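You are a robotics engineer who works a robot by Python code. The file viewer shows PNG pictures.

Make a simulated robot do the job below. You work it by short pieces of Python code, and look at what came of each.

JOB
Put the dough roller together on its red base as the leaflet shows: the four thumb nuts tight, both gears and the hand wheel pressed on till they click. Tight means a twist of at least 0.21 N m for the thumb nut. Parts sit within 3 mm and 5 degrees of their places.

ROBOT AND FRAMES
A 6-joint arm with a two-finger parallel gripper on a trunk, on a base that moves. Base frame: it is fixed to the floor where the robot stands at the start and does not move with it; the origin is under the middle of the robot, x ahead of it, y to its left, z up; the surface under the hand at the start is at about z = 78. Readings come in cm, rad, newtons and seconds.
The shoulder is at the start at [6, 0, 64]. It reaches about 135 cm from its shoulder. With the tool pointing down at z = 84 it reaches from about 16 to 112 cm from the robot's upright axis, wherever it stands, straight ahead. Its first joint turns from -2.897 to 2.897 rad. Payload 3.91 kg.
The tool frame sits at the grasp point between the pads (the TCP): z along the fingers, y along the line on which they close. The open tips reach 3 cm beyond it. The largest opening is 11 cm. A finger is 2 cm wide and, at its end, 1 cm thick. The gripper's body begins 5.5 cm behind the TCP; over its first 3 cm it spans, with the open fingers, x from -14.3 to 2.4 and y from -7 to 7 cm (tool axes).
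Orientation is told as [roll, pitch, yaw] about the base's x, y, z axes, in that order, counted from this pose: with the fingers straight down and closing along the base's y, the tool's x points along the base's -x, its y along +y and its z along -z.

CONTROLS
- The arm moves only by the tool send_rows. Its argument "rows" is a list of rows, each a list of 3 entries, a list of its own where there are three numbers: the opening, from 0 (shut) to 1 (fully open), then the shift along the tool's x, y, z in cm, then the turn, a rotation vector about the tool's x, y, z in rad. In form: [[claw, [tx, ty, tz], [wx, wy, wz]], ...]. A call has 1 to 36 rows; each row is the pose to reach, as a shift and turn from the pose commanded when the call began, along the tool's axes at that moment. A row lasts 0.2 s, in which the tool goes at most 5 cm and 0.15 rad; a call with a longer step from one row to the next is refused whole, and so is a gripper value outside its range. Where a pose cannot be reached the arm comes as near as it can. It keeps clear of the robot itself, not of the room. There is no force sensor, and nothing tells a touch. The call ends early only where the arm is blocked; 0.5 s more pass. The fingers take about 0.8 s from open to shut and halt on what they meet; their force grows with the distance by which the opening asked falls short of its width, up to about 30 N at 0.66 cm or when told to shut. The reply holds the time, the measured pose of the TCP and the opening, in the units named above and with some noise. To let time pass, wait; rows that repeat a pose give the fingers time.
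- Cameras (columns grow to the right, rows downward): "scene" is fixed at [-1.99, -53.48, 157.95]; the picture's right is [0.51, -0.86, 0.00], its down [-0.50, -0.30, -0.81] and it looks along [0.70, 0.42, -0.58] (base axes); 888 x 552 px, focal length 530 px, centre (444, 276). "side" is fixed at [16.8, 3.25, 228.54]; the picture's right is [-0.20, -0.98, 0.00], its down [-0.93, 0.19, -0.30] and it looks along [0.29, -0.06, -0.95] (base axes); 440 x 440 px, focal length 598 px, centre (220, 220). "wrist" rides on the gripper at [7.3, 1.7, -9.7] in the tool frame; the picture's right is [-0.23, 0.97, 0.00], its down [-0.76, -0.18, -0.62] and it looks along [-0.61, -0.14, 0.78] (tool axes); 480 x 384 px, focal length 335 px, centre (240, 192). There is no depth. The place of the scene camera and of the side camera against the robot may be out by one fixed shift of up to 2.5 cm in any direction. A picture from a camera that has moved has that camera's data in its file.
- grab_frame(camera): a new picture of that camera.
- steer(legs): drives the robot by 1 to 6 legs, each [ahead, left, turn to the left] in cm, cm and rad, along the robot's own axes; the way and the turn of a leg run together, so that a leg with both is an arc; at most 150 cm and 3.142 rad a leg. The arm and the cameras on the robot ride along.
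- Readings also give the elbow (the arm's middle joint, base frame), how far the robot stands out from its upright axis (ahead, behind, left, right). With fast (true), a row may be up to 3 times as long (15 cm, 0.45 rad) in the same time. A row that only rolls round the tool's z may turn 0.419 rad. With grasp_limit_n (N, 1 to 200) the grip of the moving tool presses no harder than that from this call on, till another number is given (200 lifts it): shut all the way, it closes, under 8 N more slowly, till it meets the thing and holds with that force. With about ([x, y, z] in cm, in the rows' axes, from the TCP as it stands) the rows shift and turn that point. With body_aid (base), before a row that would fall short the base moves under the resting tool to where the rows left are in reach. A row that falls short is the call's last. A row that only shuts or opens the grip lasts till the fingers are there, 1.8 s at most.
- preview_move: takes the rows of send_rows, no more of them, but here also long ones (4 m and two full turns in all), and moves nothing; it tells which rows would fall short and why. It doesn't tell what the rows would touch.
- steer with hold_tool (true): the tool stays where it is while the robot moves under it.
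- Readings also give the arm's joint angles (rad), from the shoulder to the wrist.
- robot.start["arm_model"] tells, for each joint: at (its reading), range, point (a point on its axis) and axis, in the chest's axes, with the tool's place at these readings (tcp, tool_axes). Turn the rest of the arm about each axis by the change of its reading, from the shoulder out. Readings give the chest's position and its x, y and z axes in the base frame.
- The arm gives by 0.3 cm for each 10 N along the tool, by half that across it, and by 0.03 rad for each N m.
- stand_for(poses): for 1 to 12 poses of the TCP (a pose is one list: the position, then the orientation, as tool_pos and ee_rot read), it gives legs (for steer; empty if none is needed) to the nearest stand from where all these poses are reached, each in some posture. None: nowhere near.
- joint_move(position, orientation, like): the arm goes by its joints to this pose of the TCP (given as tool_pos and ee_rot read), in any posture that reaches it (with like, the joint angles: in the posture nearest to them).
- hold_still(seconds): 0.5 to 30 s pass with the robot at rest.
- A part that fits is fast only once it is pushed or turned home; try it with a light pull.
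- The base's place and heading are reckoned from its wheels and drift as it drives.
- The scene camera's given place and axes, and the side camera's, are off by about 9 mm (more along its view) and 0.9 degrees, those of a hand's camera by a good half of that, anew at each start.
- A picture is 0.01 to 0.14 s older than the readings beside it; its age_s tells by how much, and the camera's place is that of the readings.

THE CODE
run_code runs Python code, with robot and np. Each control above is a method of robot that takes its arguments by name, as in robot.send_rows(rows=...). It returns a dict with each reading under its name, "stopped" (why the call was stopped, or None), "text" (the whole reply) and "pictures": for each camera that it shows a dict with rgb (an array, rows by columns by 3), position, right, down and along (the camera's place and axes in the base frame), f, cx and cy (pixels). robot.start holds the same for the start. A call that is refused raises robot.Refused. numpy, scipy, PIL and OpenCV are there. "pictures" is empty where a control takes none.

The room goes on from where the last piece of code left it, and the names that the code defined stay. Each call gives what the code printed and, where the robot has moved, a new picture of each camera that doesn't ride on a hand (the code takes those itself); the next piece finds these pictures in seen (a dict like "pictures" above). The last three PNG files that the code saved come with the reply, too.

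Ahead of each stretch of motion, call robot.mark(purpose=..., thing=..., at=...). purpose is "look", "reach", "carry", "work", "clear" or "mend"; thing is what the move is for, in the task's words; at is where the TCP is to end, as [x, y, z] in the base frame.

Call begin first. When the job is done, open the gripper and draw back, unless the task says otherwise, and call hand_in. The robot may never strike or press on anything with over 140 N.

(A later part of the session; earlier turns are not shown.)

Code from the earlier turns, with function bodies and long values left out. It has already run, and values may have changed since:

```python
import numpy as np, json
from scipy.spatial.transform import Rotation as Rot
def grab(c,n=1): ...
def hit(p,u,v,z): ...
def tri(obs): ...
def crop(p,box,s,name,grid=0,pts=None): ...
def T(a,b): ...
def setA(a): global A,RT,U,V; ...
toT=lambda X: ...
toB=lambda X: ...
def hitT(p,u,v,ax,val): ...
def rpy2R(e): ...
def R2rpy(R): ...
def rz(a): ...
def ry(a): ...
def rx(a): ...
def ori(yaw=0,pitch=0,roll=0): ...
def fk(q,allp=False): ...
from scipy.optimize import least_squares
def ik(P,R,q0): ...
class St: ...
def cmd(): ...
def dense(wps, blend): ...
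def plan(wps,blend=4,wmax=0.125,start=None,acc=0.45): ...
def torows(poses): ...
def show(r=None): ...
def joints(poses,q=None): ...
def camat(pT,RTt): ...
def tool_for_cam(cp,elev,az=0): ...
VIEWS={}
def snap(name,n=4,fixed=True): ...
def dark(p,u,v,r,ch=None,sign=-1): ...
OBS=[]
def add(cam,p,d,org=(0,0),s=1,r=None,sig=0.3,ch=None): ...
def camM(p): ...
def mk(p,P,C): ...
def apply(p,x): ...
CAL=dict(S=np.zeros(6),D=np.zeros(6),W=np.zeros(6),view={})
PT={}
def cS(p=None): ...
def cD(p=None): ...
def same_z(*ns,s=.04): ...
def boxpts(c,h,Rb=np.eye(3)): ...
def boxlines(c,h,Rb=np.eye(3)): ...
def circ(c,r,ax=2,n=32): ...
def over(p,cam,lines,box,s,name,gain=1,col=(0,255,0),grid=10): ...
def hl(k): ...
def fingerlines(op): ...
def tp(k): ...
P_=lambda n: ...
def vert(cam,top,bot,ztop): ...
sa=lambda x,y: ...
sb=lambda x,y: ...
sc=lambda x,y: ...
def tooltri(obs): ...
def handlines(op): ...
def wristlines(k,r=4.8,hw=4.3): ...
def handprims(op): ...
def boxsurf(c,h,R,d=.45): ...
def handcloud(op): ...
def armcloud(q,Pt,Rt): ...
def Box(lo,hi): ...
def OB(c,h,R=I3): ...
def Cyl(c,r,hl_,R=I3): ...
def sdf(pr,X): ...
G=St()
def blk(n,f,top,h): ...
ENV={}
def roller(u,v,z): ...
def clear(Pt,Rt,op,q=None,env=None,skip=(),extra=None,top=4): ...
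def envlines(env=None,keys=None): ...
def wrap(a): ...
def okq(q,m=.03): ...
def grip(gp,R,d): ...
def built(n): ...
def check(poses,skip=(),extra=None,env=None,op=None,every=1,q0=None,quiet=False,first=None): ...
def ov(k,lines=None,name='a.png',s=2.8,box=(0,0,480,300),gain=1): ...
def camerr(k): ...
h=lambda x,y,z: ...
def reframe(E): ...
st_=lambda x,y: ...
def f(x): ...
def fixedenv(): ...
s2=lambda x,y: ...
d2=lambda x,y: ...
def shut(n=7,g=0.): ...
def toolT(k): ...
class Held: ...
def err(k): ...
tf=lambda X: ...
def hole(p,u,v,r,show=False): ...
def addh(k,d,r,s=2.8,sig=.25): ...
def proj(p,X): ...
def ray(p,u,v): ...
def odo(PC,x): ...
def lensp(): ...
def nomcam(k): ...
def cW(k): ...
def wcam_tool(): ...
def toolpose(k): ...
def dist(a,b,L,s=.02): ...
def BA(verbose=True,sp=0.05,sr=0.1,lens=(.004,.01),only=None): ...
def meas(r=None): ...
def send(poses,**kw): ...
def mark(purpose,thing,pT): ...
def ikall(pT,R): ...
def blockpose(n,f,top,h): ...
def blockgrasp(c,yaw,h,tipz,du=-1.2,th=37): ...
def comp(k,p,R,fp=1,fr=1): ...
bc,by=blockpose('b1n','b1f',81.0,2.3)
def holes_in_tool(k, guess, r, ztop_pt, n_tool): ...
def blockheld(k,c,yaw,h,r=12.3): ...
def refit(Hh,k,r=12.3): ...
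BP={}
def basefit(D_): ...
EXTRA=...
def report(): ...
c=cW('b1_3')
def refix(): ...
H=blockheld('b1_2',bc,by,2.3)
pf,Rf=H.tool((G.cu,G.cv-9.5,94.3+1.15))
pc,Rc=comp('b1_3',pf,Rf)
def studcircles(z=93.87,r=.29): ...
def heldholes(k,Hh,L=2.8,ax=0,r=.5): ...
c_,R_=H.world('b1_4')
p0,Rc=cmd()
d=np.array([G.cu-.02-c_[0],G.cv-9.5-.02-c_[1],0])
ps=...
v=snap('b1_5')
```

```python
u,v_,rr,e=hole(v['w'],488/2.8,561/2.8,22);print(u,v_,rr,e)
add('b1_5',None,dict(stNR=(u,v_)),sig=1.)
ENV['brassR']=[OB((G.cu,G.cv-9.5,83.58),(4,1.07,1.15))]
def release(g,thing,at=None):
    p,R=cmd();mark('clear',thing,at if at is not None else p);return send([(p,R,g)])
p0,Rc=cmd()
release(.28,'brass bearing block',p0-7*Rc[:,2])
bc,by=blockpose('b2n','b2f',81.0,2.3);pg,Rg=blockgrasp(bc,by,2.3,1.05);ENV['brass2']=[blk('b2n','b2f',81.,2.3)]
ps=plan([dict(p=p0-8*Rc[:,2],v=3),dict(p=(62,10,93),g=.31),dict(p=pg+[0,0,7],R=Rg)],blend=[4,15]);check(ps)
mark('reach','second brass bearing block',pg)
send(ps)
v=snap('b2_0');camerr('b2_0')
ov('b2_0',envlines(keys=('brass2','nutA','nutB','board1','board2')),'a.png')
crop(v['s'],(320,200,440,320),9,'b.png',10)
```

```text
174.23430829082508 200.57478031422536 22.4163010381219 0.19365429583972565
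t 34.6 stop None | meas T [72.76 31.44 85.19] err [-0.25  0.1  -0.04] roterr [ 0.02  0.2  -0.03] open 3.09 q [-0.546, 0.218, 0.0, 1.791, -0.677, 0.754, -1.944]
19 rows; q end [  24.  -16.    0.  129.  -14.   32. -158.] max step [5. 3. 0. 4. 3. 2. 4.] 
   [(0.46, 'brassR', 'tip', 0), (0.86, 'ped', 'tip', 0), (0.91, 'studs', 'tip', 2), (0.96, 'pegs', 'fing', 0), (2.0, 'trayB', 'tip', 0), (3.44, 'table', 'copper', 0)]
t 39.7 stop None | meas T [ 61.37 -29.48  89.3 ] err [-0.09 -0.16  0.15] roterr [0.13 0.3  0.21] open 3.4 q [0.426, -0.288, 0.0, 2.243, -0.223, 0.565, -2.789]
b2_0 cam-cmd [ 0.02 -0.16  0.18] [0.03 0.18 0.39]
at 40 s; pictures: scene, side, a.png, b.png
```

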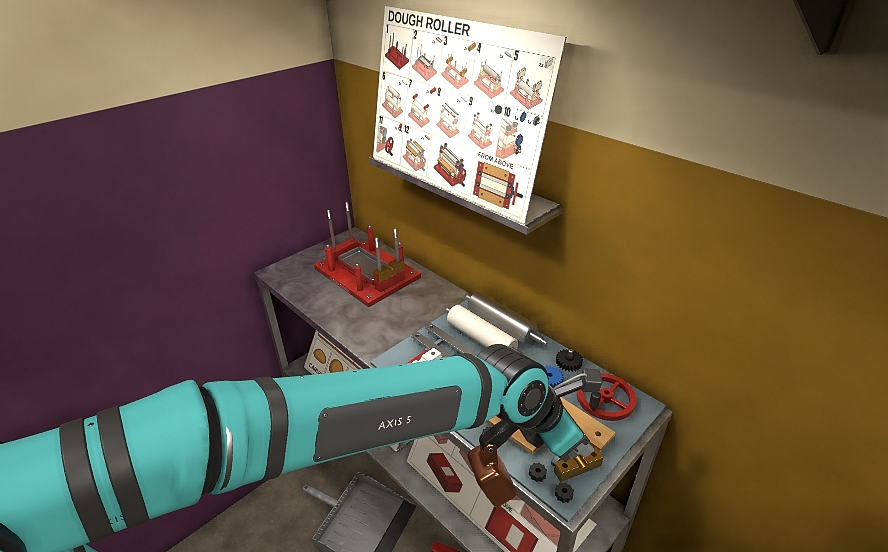

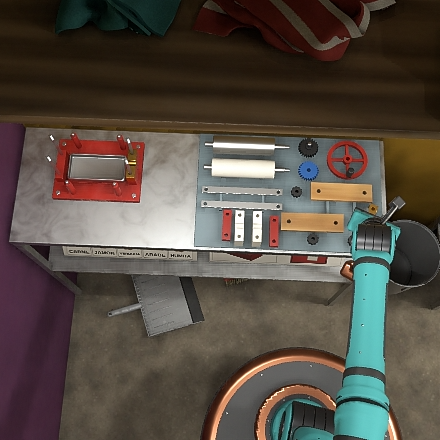

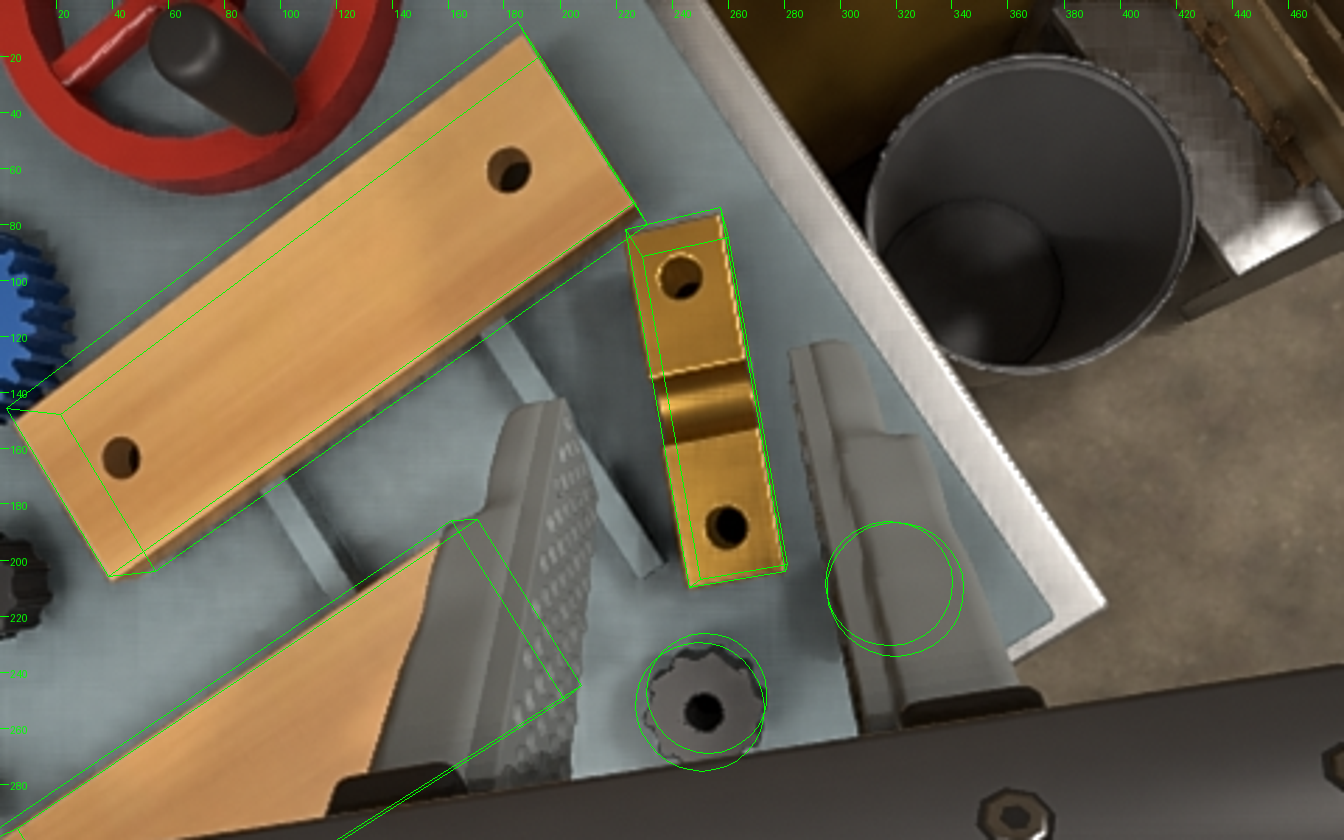

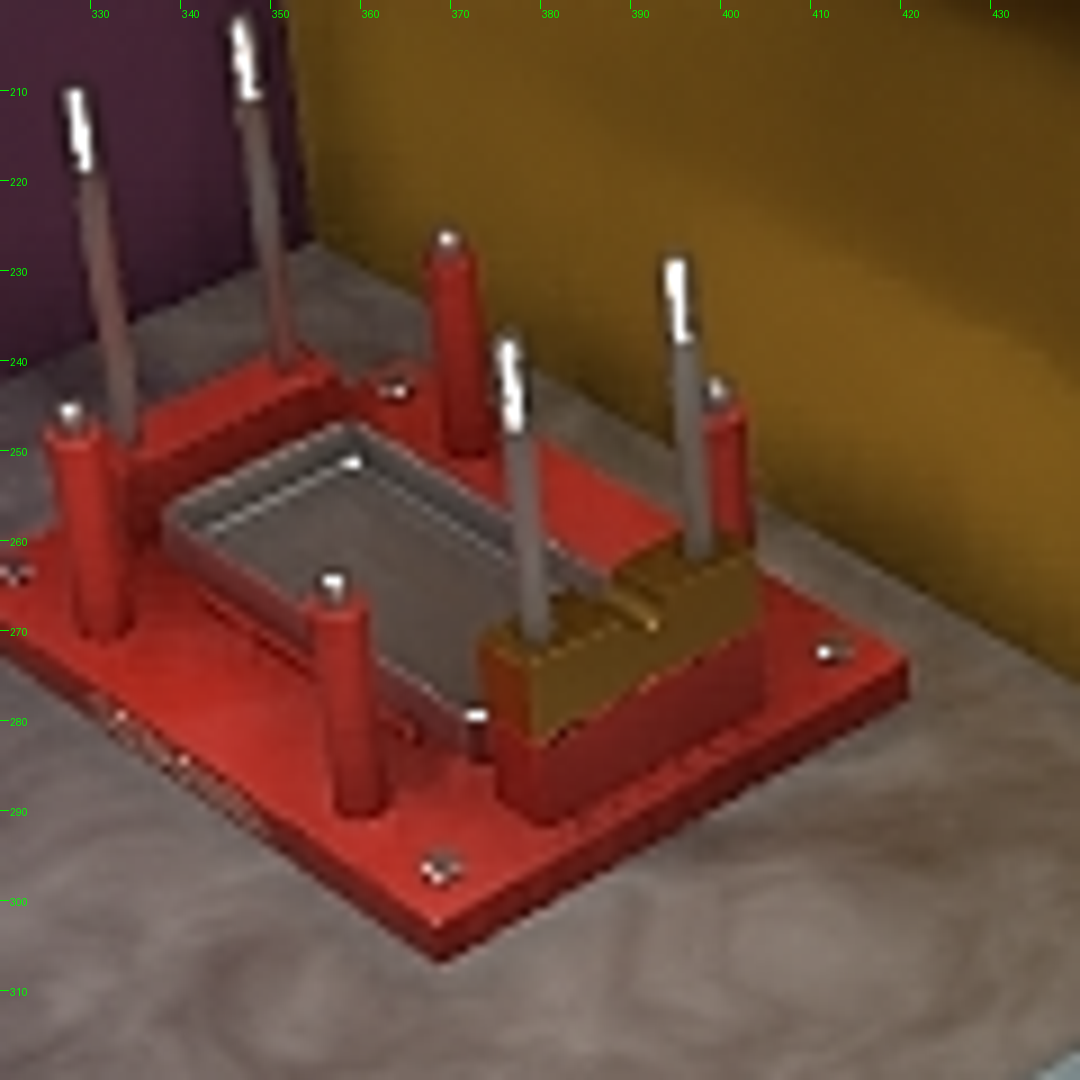

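```python
addh('b2_0',dict(b2f=(680,276),b2n=(726,526),o2r=(508,169),o2l=(121,457)),7.8);addh('b2_0',dict(nB=(704,711)),7,sig=.4)
BA();report()
c=cW('b2_0');h=lambda x,y,z:hitT(c,x/2.8,y/2.8,2,z).round(2)
print('rail',h(642,578,79.72),h(663,563,79.72),h(482,340,79.72),h(503,322,79.72),'rail2',h(262,492,79.72),h(282,480,79.72),h(335,598,79.72))
print('board2',h(520,33,80.42),h(635,203,80.42),h(112,580,80.42),h(13,421,80.42))
print('nut r',[np.linalg.norm(h(x,y,80.25)[:2]-P_('nB')[:2]).round(2) for x,y in[(704,647),(645,700),(768,715)]])
print(P_('b2n'),P_('b2f'),P_('o2r'),P_('o2l'),P_('nB'),P_('nA'))
ov('b2_0',None,'a.png',s=10,box=(200,170,310,290),gain=1.5)
```

```text
b2f [0.02 0.04 8.23 0.17]; b2n [0.12 0.69 7.59 0.11]; o2r [0.31 0.45 7.96 0.05]; o2l [0.13 0.45 7.11 0.05]; 
nB [0.05 0.63 6.86 0.11]; 
its 4 cost 157.3 dof 273
S [ 0.74  0.86  0.58 -0.04 -0.8   0.13] D [ 0.34  0.08  0.87  0.3   0.06 -0.43] 
W [-0.213 -0.193 -0.187  0.403 -0.111  0.086] sd [0.03 0.03 0.05 0.09 0.09 0.07] odo [ 0.19 -0.06 -0.  ] [0.07 0.06 0.09] lens [-0.0033 -0.0007] [0.0024 0.0032]
{'b1_0': [-0.01, -0.02, 0.01, 0.03, -0.02, 0.05], 'b1_1': [-0.0, -0.01, -0.02, 0.01, 0.01, -0.01], 'b1_3': [0.02, 0.05, -0.01, -0.06, 0.03, -0.0], 'b1_4': [0.0, -0.0, -0.0, 0.0, 0.0, -0.0], 'b1_5': [-0.03, -0.01, -0.01, 0.0, -0.01, 0.0], 'b2_0': [0.01, -0.02, 0.0, 0.03, -0.01, 0.04], 'leaf1': [-0.02, -0.06, -0.02, 0.12, -0.02, 0.02], 'start': [0.03, 0.01, -0.01, -0.01, 0.05, -0.03], 'tray0': [-0.01, 0.0, -0.02, -0.02, -0.04, 0.04]}
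out S o1l [-0.61 -1.67]
tool res max [0.3 1.4 0.3 0.2 1.3 1.2 1.1 0.3 0.7 0.6 1.3 0.8 1.3 0.6 1.8 0.6 1.  1.4]
base [75.571 40.808] yaw -0.07 z stud 93.86 peg 86.71 screw 79.64 [0.07 0.07 0.08]
rail [ 61.75 -26.9   79.72] [ 61.77 -27.52  79.72] [ 68.71 -26.8   79.72] [ 68.76 -27.47  79.72] rail2 [ 68.85 -19.94  79.72] [ 68.8  -20.56  79.72] [ 65.57 -20.07  79.72]
board2 [ 73.78 -31.61  80.42] [ 68.96 -31.64  80.42] [ 69.03 -15.66  80.42] [ 73.85 -15.65  80.42]
nut r [np.float64(1.53), np.float64(1.41), np.float64(1.48)]
[ 61.61941747 -29.35759399  81.03633797] [ 66.79063606 -31.55628179  81.04704221] [ 71.33120509 -29.64980588  80.45188462] [ 71.37778017 -17.64427556  80.45359381] [ 58.33610132 -26.49596215  80.27265805] [ 58.2448266  -31.70376371  80.28156542]
at 40 s; pictures: a.png
```

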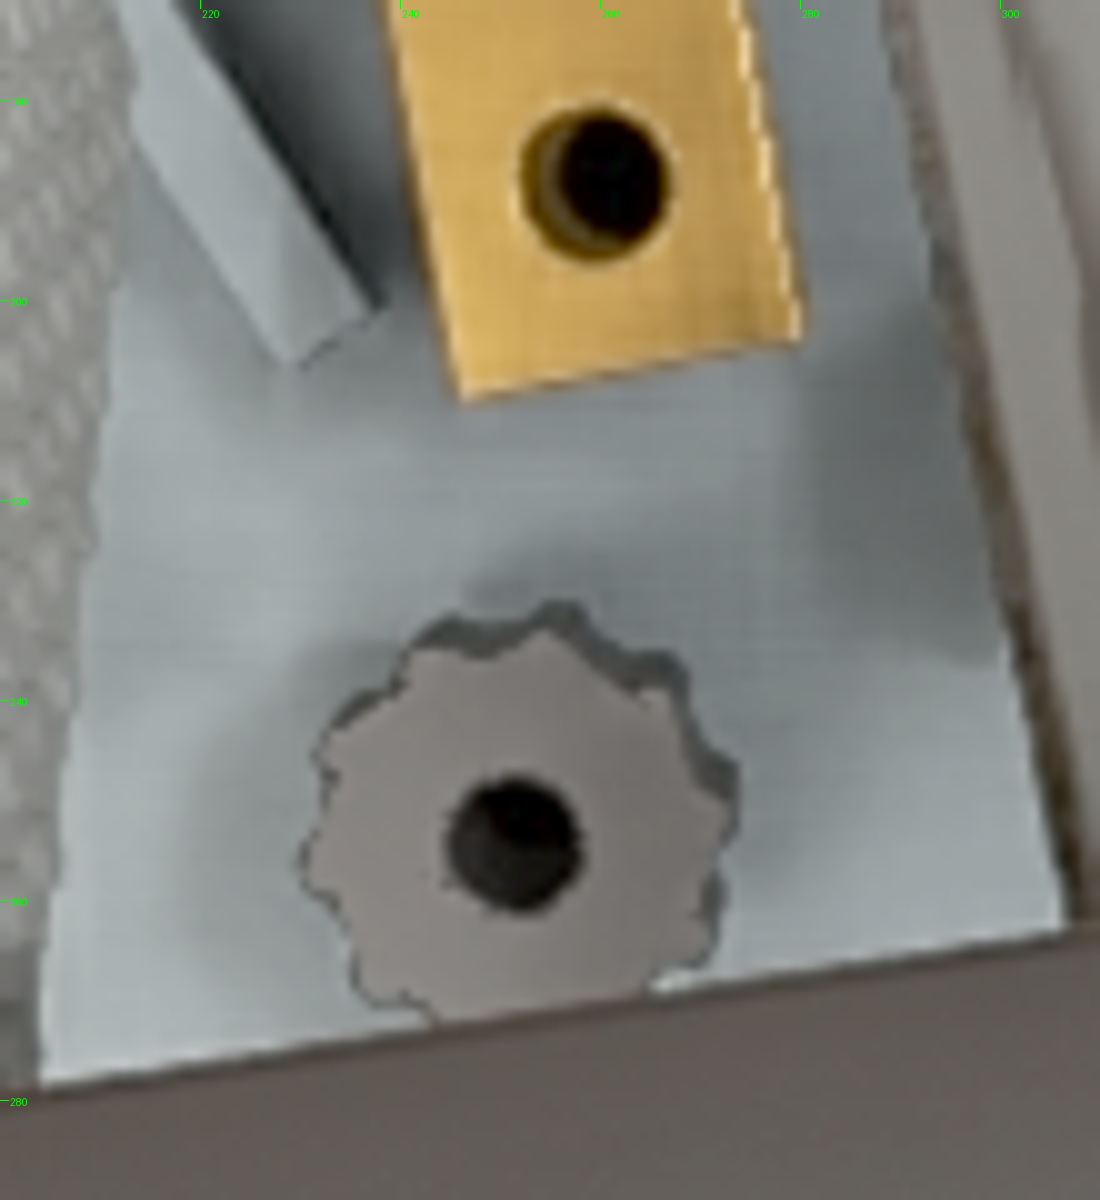

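```python
ENV['rails']=[Box((61.7,-27.55,78.7),(75,-26.85,79.75)),Box((61.7,-20.6,78.7),(75,-19.95,79.75))]
def upd_parts():
    for k,n in(('board1','o1'),('board2','o2')):
        a,b=P_(n+'l'),P_(n+'r');ENV[k]=[OB((*((a+b)/2)[:2],80.08),(2.42,8,.37),rz(np.degrees(np.arctan2(-(a-b)[0],(a-b)[1]))))]
    for n in 'ABCD': ENV['nut'+n]=[Cyl((*P_('n'+n)[:2],79.49),1.5,.79)]
upd_parts();G.ped=82.4;G.cu,G.cv=75.57,40.81;refix()
bc,by=blockpose('b2n','b2f',81.03,2.3);ENV['brass2']=[blk('b2n','b2f',81.03,2.3)]
for th,du,tz in[(37,-1.2,1.05),(37,-1.2,1.5),(37,-.9,1.3),(40,-.7,1.1),(40,-.7,1.4),(42,-.4,1.1)]:
    pg,Rg=blockgrasp(bc,by,2.3,tz,du,th);pf,Rf=blockgrasp(np.array([G.cu,G.cv+9.5,G.ped+1.15]),0,2.3,tz,du,th)
    print(th,du,tz,clear(pg,Rg,3.0,skip=('brass2','mat','table'),top=2),clear(pf,Rf,2.9,skip=('ped',),top=3))
```

```text
37 -1.2 1.05 [(-0.25, 'rails', 'tip'), (0.73, 'nutA', 'tip')] [(1.05, 'studs', 'tip'), (1.06, 'pegs', 'fing'), (1.87, 'trayB', 'tip')]
37 -1.2 1.5 [(-0.12, 'rails', 'tip'), (0.98, 'nutA', 'tip')] [(1.05, 'studs', 'tip'), (1.3, 'pegs', 'fing'), (2.32, 'trayB', 'tip')]
37 -0.9 1.3 [(-0.08, 'rails', 'tip'), (1.09, 'nutA', 'tip')] [(0.96, 'studs', 'body'), (1.42, 'pegs', 'fing'), (2.12, 'trayB', 'tip')]
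40 -0.7 1.1 [(-0.1, 'rails', 'tip'), (1.03, 'nutA', 'tip')] [(1.05, 'studs', 'tip'), (1.15, 'pegs', 'fing'), (1.88, 'trayB', 'tip')]
40 -0.7 1.4 [(-0.03, 'rails', 'tip'), (1.21, 'nutA', 'tip')] [(1.05, 'studs', 'tip'), (1.33, 'pegs', 'fing'), (2.18, 'trayB', 'tip')]
42 -0.4 1.1 [(0.0, 'rails', 'tip'), (1.1, 'nutA', 'fing')] [(1.05, 'studs', 'fing'), (1.16, 'pegs', 'fing'), (1.85, 'trayB', 'tip')]
at 40 s; pictures: none, as the robot has not moved
```

```python
pg,Rg=blockgrasp(bc,by,2.3,1.65,-.7,39);pf,Rf=blockgrasp(np.array([G.cu,G.cv+9.5,G.ped+1.15]),0,2.3,1.65,-.7,39)
print(clear(pg,Rg,2.9,skip=('brass2','mat','table'),top=2),clear(pf,Rf,2.9,skip=('ped',),top=3))
pc,Rc=comp('b2_0',pg,Rg,1,.6)
ps=plan([dict(p=pc+[0,0,2.5],R=Rc,g=.27),dict(p=pc,v=1.5)],blend=2)
check(ps)
send(ps)
v=snap('b2_1',fixed=False);camerr('b2_1');dd=toolT('b2_1')[0]-pg;print(dd)
if np.abs(dd).max()<.2:
    shut(7.5);v=snap('b2_2');camerr('b2_2')
    H=blockheld('b2_2',bc,by,2.3)
    ov('b2_2',heldholes('b2_2',H),'a.png')
```

```text
[(0.07, 'rails', 'tip'), (1.4, 'nutA', 'tip')] [(1.04, 'studs', 'body'), (1.58, 'pegs', 'fing'), (2.44, 'trayB', 'tip')]
4 rows; q end [  24.  -13.    0.  135.  -22.   22. -150.] max step [1. 1. 0. 2. 3. 4. 3.] 
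   [(-0.14, 'rails', 'tip', 3), (0.27, 'brass2', 'tip', 2), (0.89, 'mat', 'tip', 3), (1.25, 'nutA', 'tip', 3), (1.57, 'table', 'tip', 3), (2.48, 'nutB', 'fing', 3), (3.66, 'board1', 'tip', 2)]
t 41.1 stop None | meas T [ 61.62 -29.49  82.8 ] err [-0.17 -0.23  0.27] roterr [-0.07  0.23  0.19] open 2.99 q [0.417, -0.243, 0.0, 2.346, -0.354, 0.391, -2.648]
b2_1 cam-cmd [ 0.03 -0.13  0.32] [-0.09  0.27  0.48]
[-0.00075977  0.05311739  0.14035163]
t 42.1 stop None | meas T [ 61.6  -29.49  82.79] err [-0.19 -0.23  0.26] roterr [-0.04  0.41  0.04] open 2.2 q [0.417, -0.243, 0.0, 2.346, -0.354, 0.394, -2.648]
b2_2 cam-cmd [ 0.03 -0.06  0.15] [-0.09  0.41  0.27]
holes px [[250.4, 198.01, 11.97], [228.11, 68.69, 12.07]] spacing 5.586 shift [ 0.01 -0.04  0.  ] centre [ 0.31 -0.04  3.84] axis [0.7799 0.0107 0.6259]
at 42 s; pictures: scene, side, a.png
```

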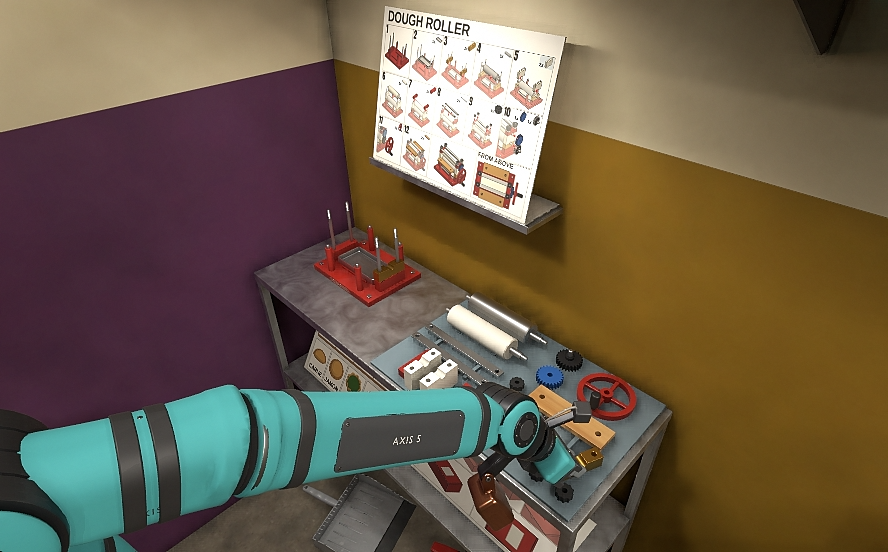

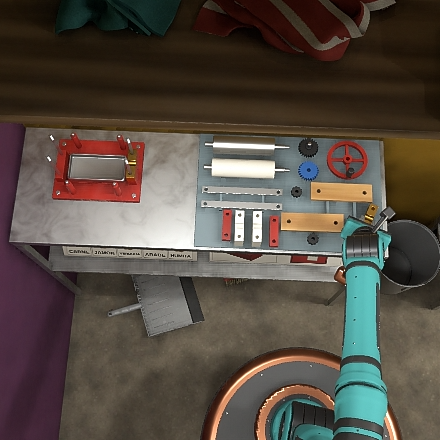

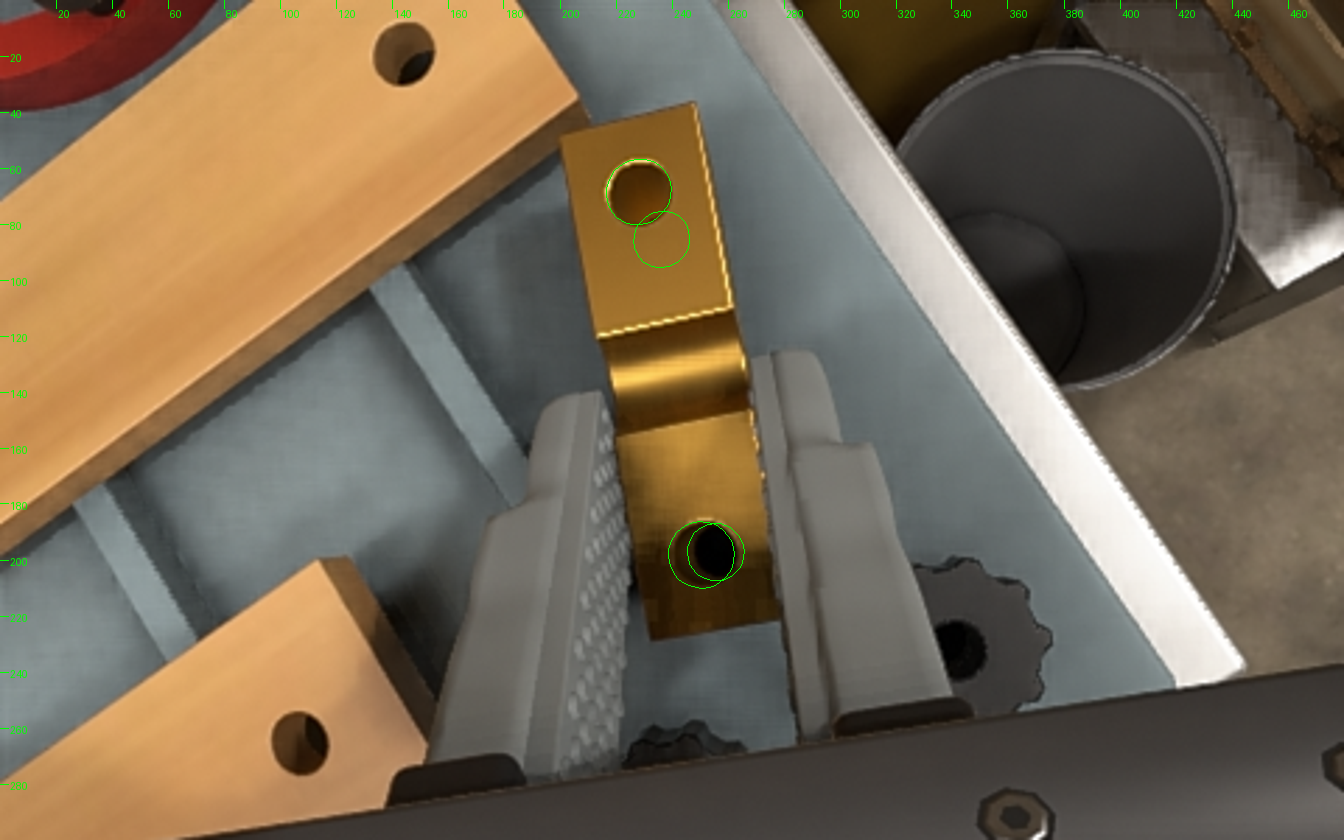

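```python
del ENV['brass2']
def square(Hh):
    # pads force the part parallel to them
    n=Hh.R[:,2].copy();n[1]=0;n/=np.linalg.norm(n);ex=Hh.R[:,0].copy();ex[1]=0;ex-=n*(ex@n);ex/=np.linalg.norm(ex);Hh.R=np.stack([ex,np.cross(n,ex),n],1);Hh.c[1]=0
square(H)
E0=np.array([-.36,0,.2]);RE0=Rot.from_rotvec(np.radians([-.05,.25,.3])).as_matrix()
pf,Rf=H.tool((G.cu,G.cv+9.5,94.45+1.15));pc,Rc=pf-E0,RE0.T@Rf;p0=cmd()[0]
ps=plan([dict(p=p0+[0,0,8],v=3),dict(p=(63,20,97),R=Rc),dict(p=pc+[-2,-2,1.2]),dict(p=pc,v=1.5)],blend=[5,18,2])
check(ps,extra=H.cloud,op=2.2)
mark('carry','second brass bearing block',H.tool((G.cu,G.cv+9.5,G.ped+1.15))[0])
send(ps,grasp_limit_n=200)
v=snap('b2_3');camerr('b2_3');print(H.world('b2_3')[0]-[G.cu,G.cv+9.5,0],np.degrees(Rot.from_matrix(H.world('b2_3')[1]).as_rotvec()).round(2))
ov('b2_3',studcircles()+heldholes('b2_3',H)+envlines(keys=('pegs',)),'a.png',gain=1.3)
ov('b2_3',studcircles()+heldholes('b2_3',H),'b.png',s=7,box=(180,40,310,230),gain=1.6)
```

```text
24 rows; q end [ -41.   24.    0.   73.  -35.   62. -115.] max step [5. 4. 0. 6. 3. 4. 5.] 
   [(0.05, 'studs', 'held', 17), (0.49, 'rails', 'held', 0), (0.57, 'board2', 'held', 0), (0.84, 'mat', 'held', 0), (1.24, 'nutA', 'held', 0), (1.43, 'nutB', 'held', 0), (1.52, 'table', 'held', 0)]
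t 47.4 stop None | meas T [72.79 50.2  98.28] err [-0.5  -0.11  0.08] roterr [-0.01 -0.42 -0.09] open 2.17 q [-0.714, 0.407, 0.0, 1.285, -0.621, 1.087, -2.002]
b2_3 cam-cmd [-0.59 -0.03  0.12] [-0.11 -0.46  0.21]
[-0.19305545 -0.03900255 95.5535767 ] [-0.06 -0.71 -0.09]
at 47 s; pictures: scene, side, a.png, b.png
```

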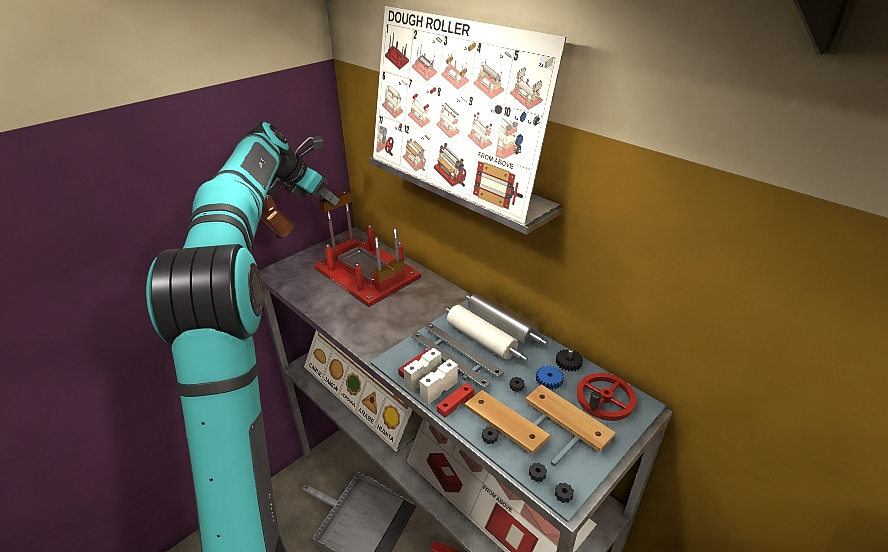

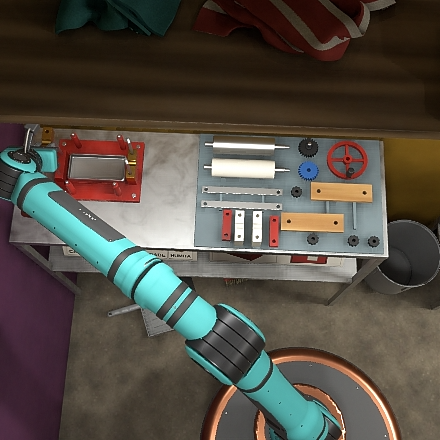

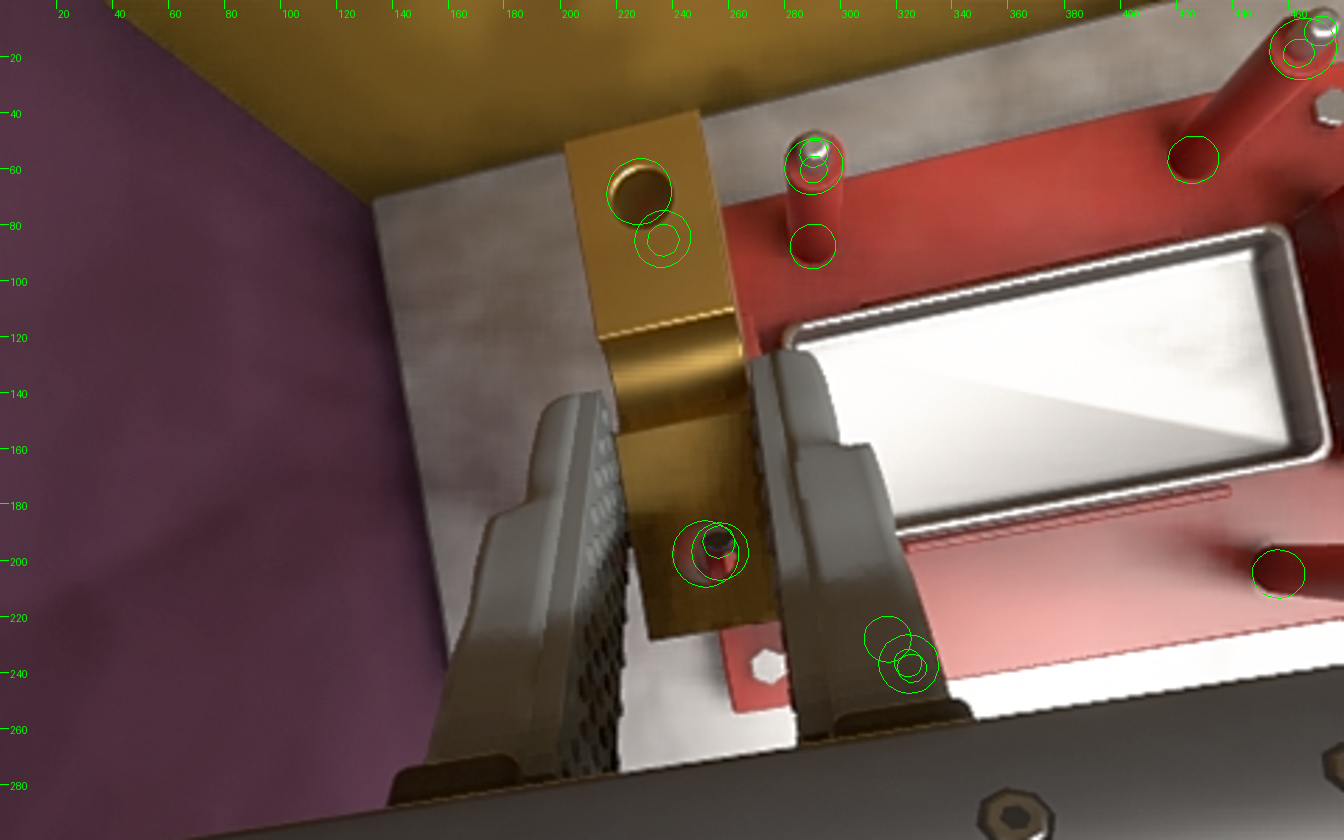

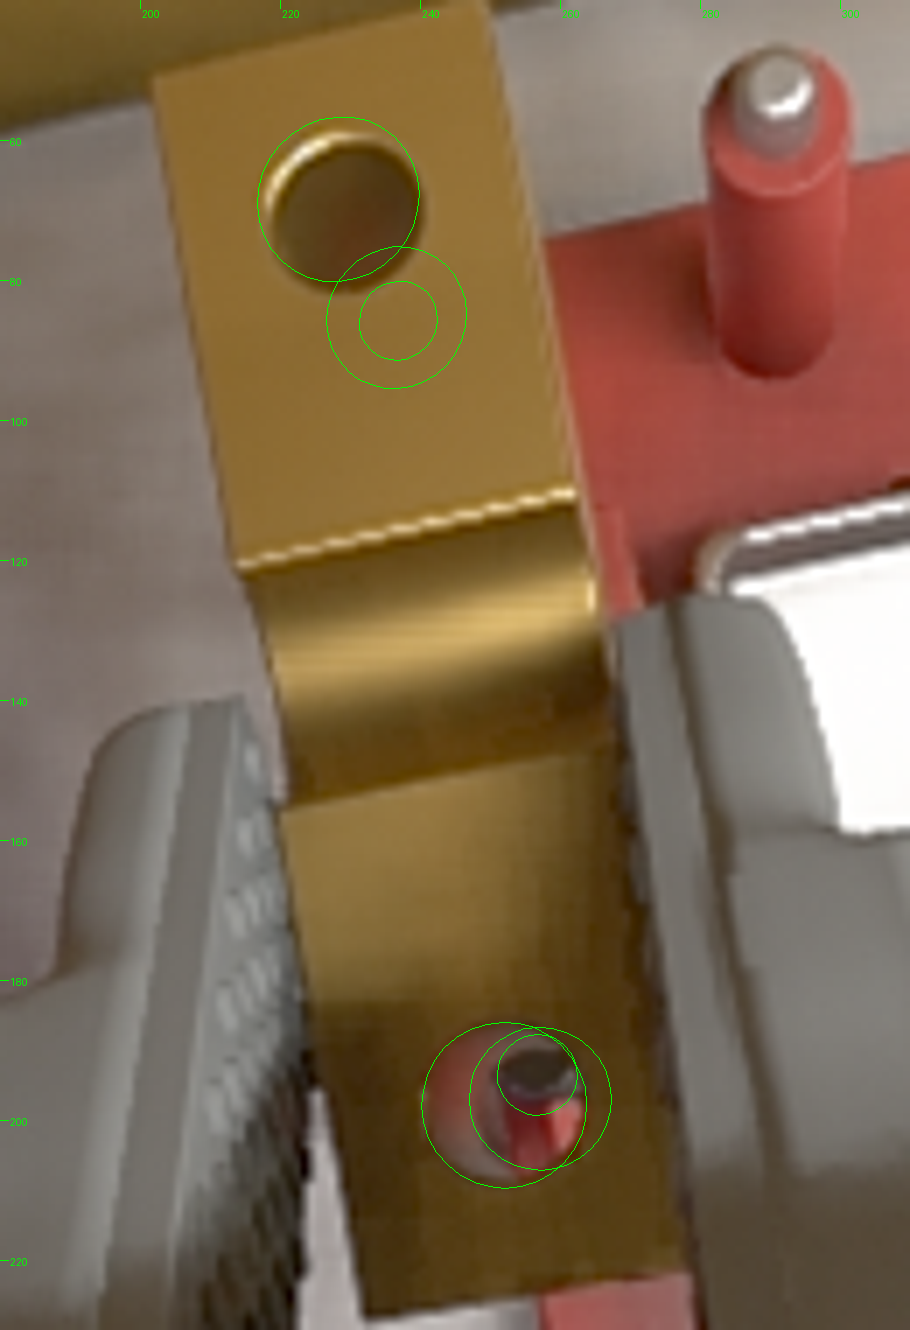

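```python
def blockpts(h):
    t=h/2;return dict(hf=(2.8,0,t),hn=(-2.8,0,t),fl=(4,1.09,t),fr=(4,-1.09,t),nl=(-4,1.09,t),nr=(-4,-1.09,t),gfl=(.77,1.09,t),gfr=(.77,-1.09,t),gnl=(-.77,1.09,t))
def fitpitch(Hh,obs,piv=(0,0,2.3)):
    B=blockpts(Hh.h);piv=np.array(piv)
    def pose(x):
        Rr=ry(x[0]);return piv+Rr@(Hh.c-piv)+[x[1],x[3],x[2]],Rr@Hh.R@rz(x[4])
    def f(x):
        c,R=pose(x);return np.r_[np.concatenate([(proj(wcam_tool(),c+R@np.array(B[n]))-uv)/.4 for n,uv in obs.items()]),x[1:3]/.04,x[3]/.03,x[4]/.3]
    s=least_squares(f,np.zeros(5));print('pitch,dx,dz,dy,yaw',s.x.round(2),'res',(s.fun[:-4]*.4).round(1));return pose(s.x)
q7=lambda x,y:(180+x/7,40+y/7)
fitpitch(H,{n:np.array(p)/2.8 for n,p in dict(hf=(638.7,192.3),hn=(701,554.4),fl=(560,137),fr=(695,101),nl=(651,641),gfl=(598,337),gfr=(732,308),gnl=(617,436)).items()})
u,v_,rr,e=hole(v['w'],229,70,12);print(u,v_,rr,e)
c2,R2=fitpitch(H,dict(hf=(u,v_),fl=q7(153,76),fr=(698/2.8,110/2.8),nl=q7(364,1320),gfl=q7(236,568),gfr=q7(578,492),gnl=q7(281,812)))
P_t,R_t=toolT('b2_3')
over(v['s'],cS(),[toB(l) for l in boxlines(P_t+R_t@H.c,(4,1.09,1.15),R_t@H.R)],(315,180,365,225),20,'a.png',1.4,grid=5)
over(v['s'],cS(),[toB(l) for l in boxlines(P_t+R_t@c2,(4,1.09,1.15),R_t@R2)],(315,180,365,225),20,'b.png',1.4,grid=5)
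```

```text
pitch,dx,dz,dy,yaw [-1.04 -0.03  0.07 -0.    0.03] res [ 0.6  0.6  1.6 -0.6 -0.3 -0.4  0.3  0.1 -0.5  0.7 -1.   0.3  0.7 -0.3 -1.6 -0.2]
229.10214199292864 70.34948302938987 11.443245206043711 0.158097583062853
pitch,dx,dz,dy,yaw [-3.98 -0.03  0.07  0.02  0.19] res [ 0.7  0.5 -0.3  0.2  0.1 -0.4  0.1  1.  -0.2 -0.2  0.1 -0.3 -0.8 -0.7]
at 47 s; pictures: a.png, b.png
```

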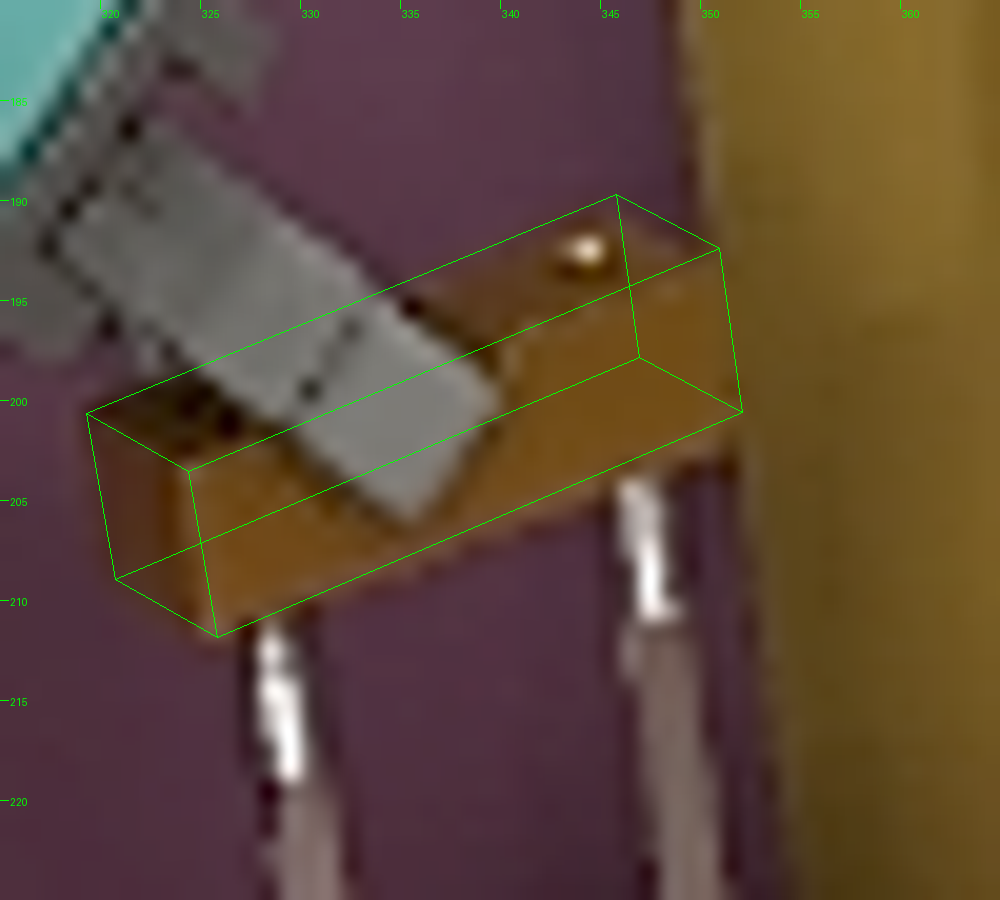

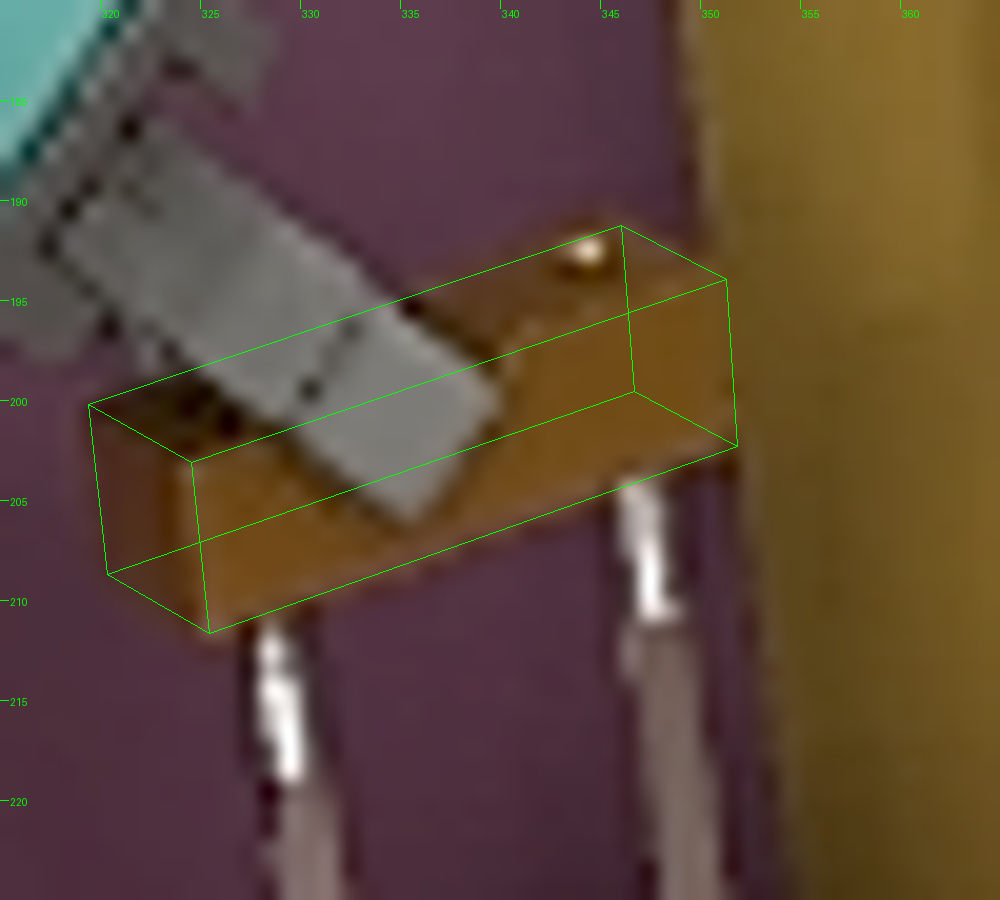

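```python
add('b2_3',None,dict(pFL=(815.5,149),pFR=(1322,26),sNL=(768,665),tabFL=(372,202)),s=2.8,sig=.6)
OBS[:]=[o for o in OBS if o[1]!='tabFL' or o[0]!='D']
BA(False);c,a=report();G.cu,G.cv=c;print('room corner',P_('tabFL'))
piv=np.array([0,0,2.3]);Rr=ry(-3.6);H.c=piv+Rr@(H.c-piv)+[-.03,0,.06];H.R=Rr@H.R
camerr('b2_3')
pf,Rf=H.tool((G.cu,G.cv+9.5,94.25+1.15));pc,Rc=comp('b2_3',pf,Rf)
print(clear(*H.tool((G.cu,G.cv+9.5,G.ped+1.15)),2.9,skip=('ped',)))
ps=plan([dict(p=pc,R=Rc,v=1)]);check(ps,extra=H.cloud,op=2.2)
send(ps)
v=snap('b2_4');camerr('b2_4');print(H.world('b2_4')[0]-[G.cu,G.cv+9.5,0],np.degrees(Rot.from_matrix(H.world('b2_4')[1]).as_rotvec()).round(2))
ov('b2_4',studcircles()+heldholes('b2_4',H),'a.png',s=7,box=(180,40,310,230),gain=1.6)
c_,R_=H.world('b2_4');over(v['s'],cS(),[toB(l) for l in boxlines(c_,(4,1.09,1.15),R_)],(315,180,365,225),20,'b.png',1.4,grid=5)
```

```text
base [75.579 40.801] yaw -0.14 z stud 93.86 peg 86.73 screw 79.63 [0.07 0.07 0.08]
room corner [87.9559874  62.39709285 77.70353487]
b2_3 cam-cmd [-0.68 -0.01  0.11] [-0.08 -0.38  0.23]
[(1.04, 'studs', 'fing'), (1.27, 'pegs', 'fing'), (2.45, 'trayB', 'tip'), (2.59, 'table', 'copper')]
2 rows; q end [ -41.   24.    0.   74.  -38.   60. -113.] max step [0. 1. 0. 1. 2. 1. 1.] 
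   [(0.08, 'studs', 'held', 0)]
t 48.2 stop None | meas T [73.18 50.37 97.89] err [-0.31  0.06 -0.17] roterr [-0.46  0.49 -0.19] open 2.17 q [-0.717, 0.408, 0.0, 1.299, -0.668, 1.066, -1.972]
b2_4 cam-cmd [-0.62  0.23 -0.03] [-0.41  0.47  0.2 ]
[ 0.01652057  0.21767468 95.2174993 ] [-0.34  0.85 -0.04]
at 48 s; pictures: scene, side, a.png, b.png
```

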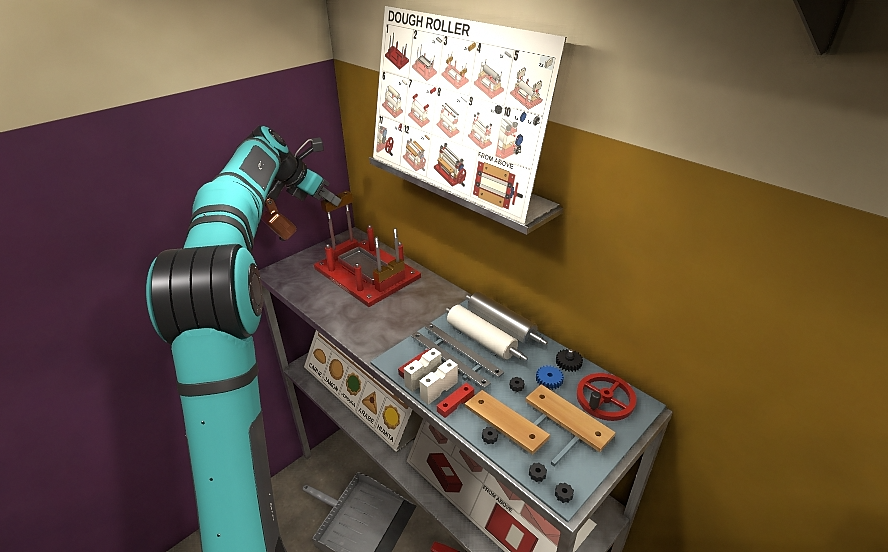

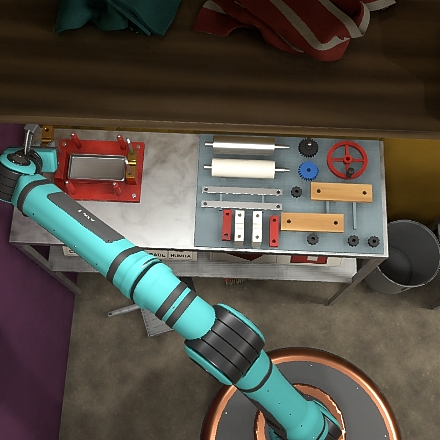

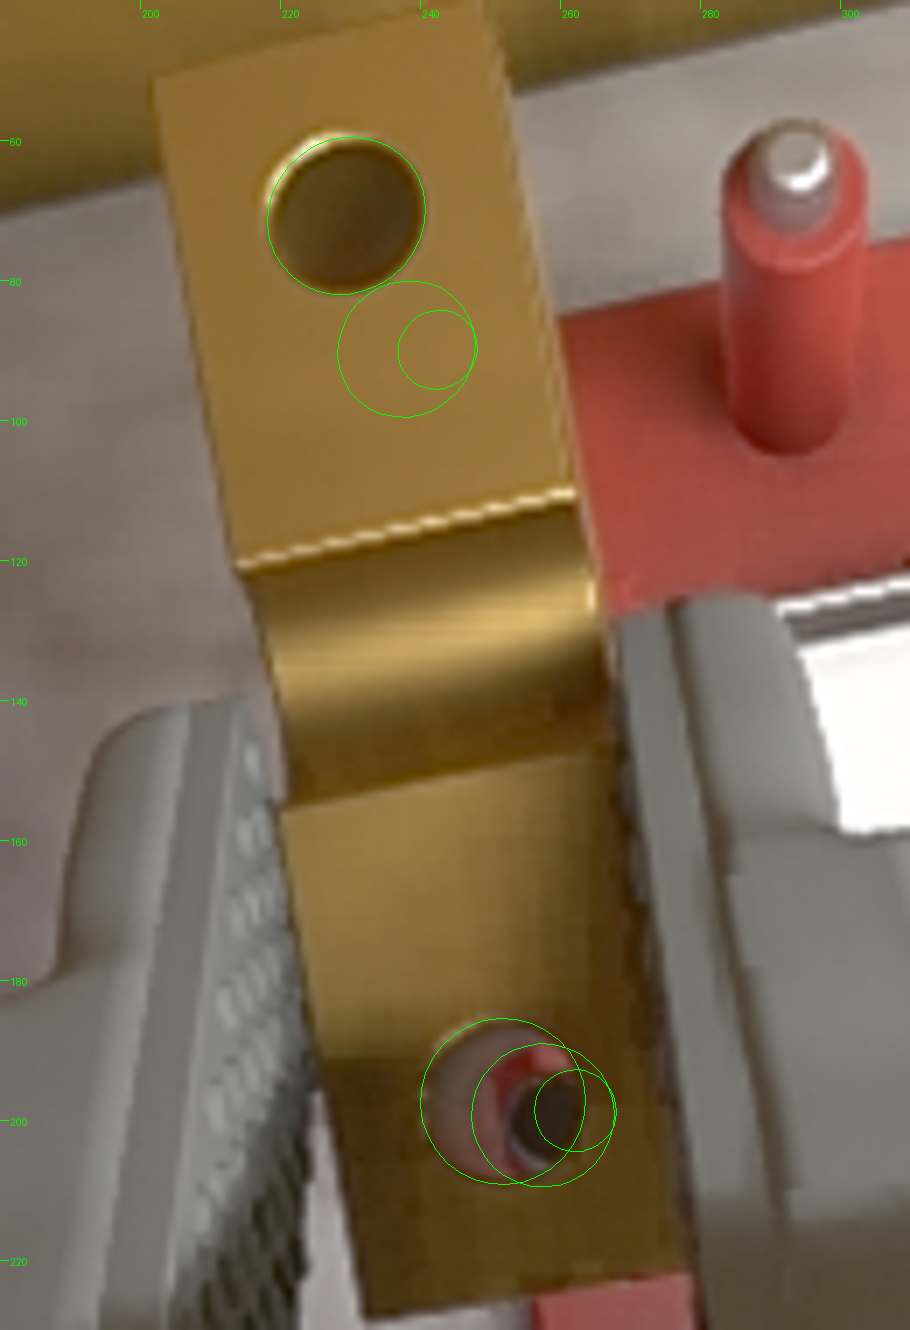

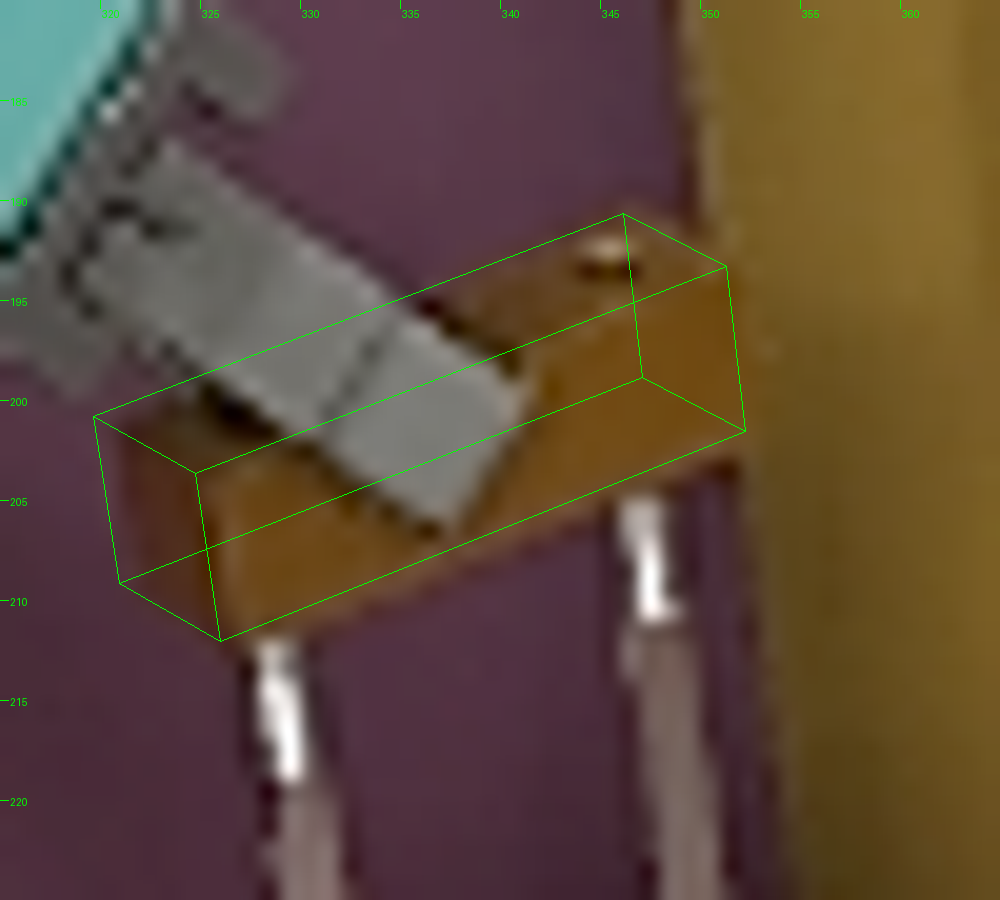

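```python
def pnp(k,obs,sp=.12,sr=.18,verbose=True):
    # refine one view's pose from known points; obs: name or table point -> pixel
    X=np.array([PT[n] if isinstance(n,str) else toB(np.array(n)) for n in obs]);uv=np.array(list(obs.values()),float)
    def f(x):
        CAL['view'][k]=x;return np.r_[((proj(cW(k),X)-uv)/.6).ravel(),x[:3]/sp,x[3:]/sr]
    s=least_squares(f,np.zeros(6));CAL['view'][k]=s.x
    if verbose: print('pnp',s.x.round(2),'res',(s.fun[:-6]*.6).round(1))
pnp('b2_4',dict(stNL=(258.9,200.2),pFL=q7(793,160)))
c_,R_=H.world('b2_4');print(c_-[G.cu,G.cv+9.5,0]);p0,Rc=cmd()
d=np.array([G.cu-c_[0],G.cv+9.5-c_[1],0])*.8
ps=plan([dict(p=p0+d+[0,0,-1.5],v=.7),dict(p=p0+d+[0,0,G.ped+1.15+1.2-c_[2]],v=2.5),dict(p=p0+d+[0,0,G.ped+1.15-.05-c_[2]],v=.8)],blend=0.01)
check(ps,op=2.15)
send(ps)
v=snap('b2_5');camerr('b2_5');print(H.world('b2_5')[0],np.degrees(Rot.from_matrix(H.world('b2_5')[1]).as_rotvec()).round(2))
ov('b2_5',studcircles()+envlines(keys=('ped','plate','pegs'))+heldholes('b2_5',H),'a.png',gain=1.3)
crop(v['s'],(300,190,400,290),11,'b.png',10)
```

```text
pnp [ 0.13 -0.08  0.07 -0.02  0.07  0.01] res [ 0.2 -0.3 -0.   0.3]
[ 0.07060185  0.06283686 95.12968845]
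9 rows; q end [ -41.   26.    0.   84.  -43.   52. -104.] max step [0. 1. 0. 2. 1. 2. 2.] 
   [(0.63, 'studs', 'fing', 3), (1.13, 'ped', 'tip', 8), (1.9, 'pegs', 'fing', 8), (2.54, 'trayB', 'tip', 8), (2.79, 'table', 'copper', 8)]
t 50.3 stop None | meas T [73.09 50.32 86.44] err [-0.34  0.06  0.01] roterr [-0.29  0.32 -0.04] open 2.17 q [-0.719, 0.436, 0.0, 1.468, -0.754, 0.915, -1.817]
b2_5 cam-cmd [-0.65  0.12 -0.02] [-0.43  0.33  0.27]
[75.524796   50.36081962 83.60637788] [-0.35  0.7   0.03]
at 50 s; pictures: scene, side, a.png, b.png
```

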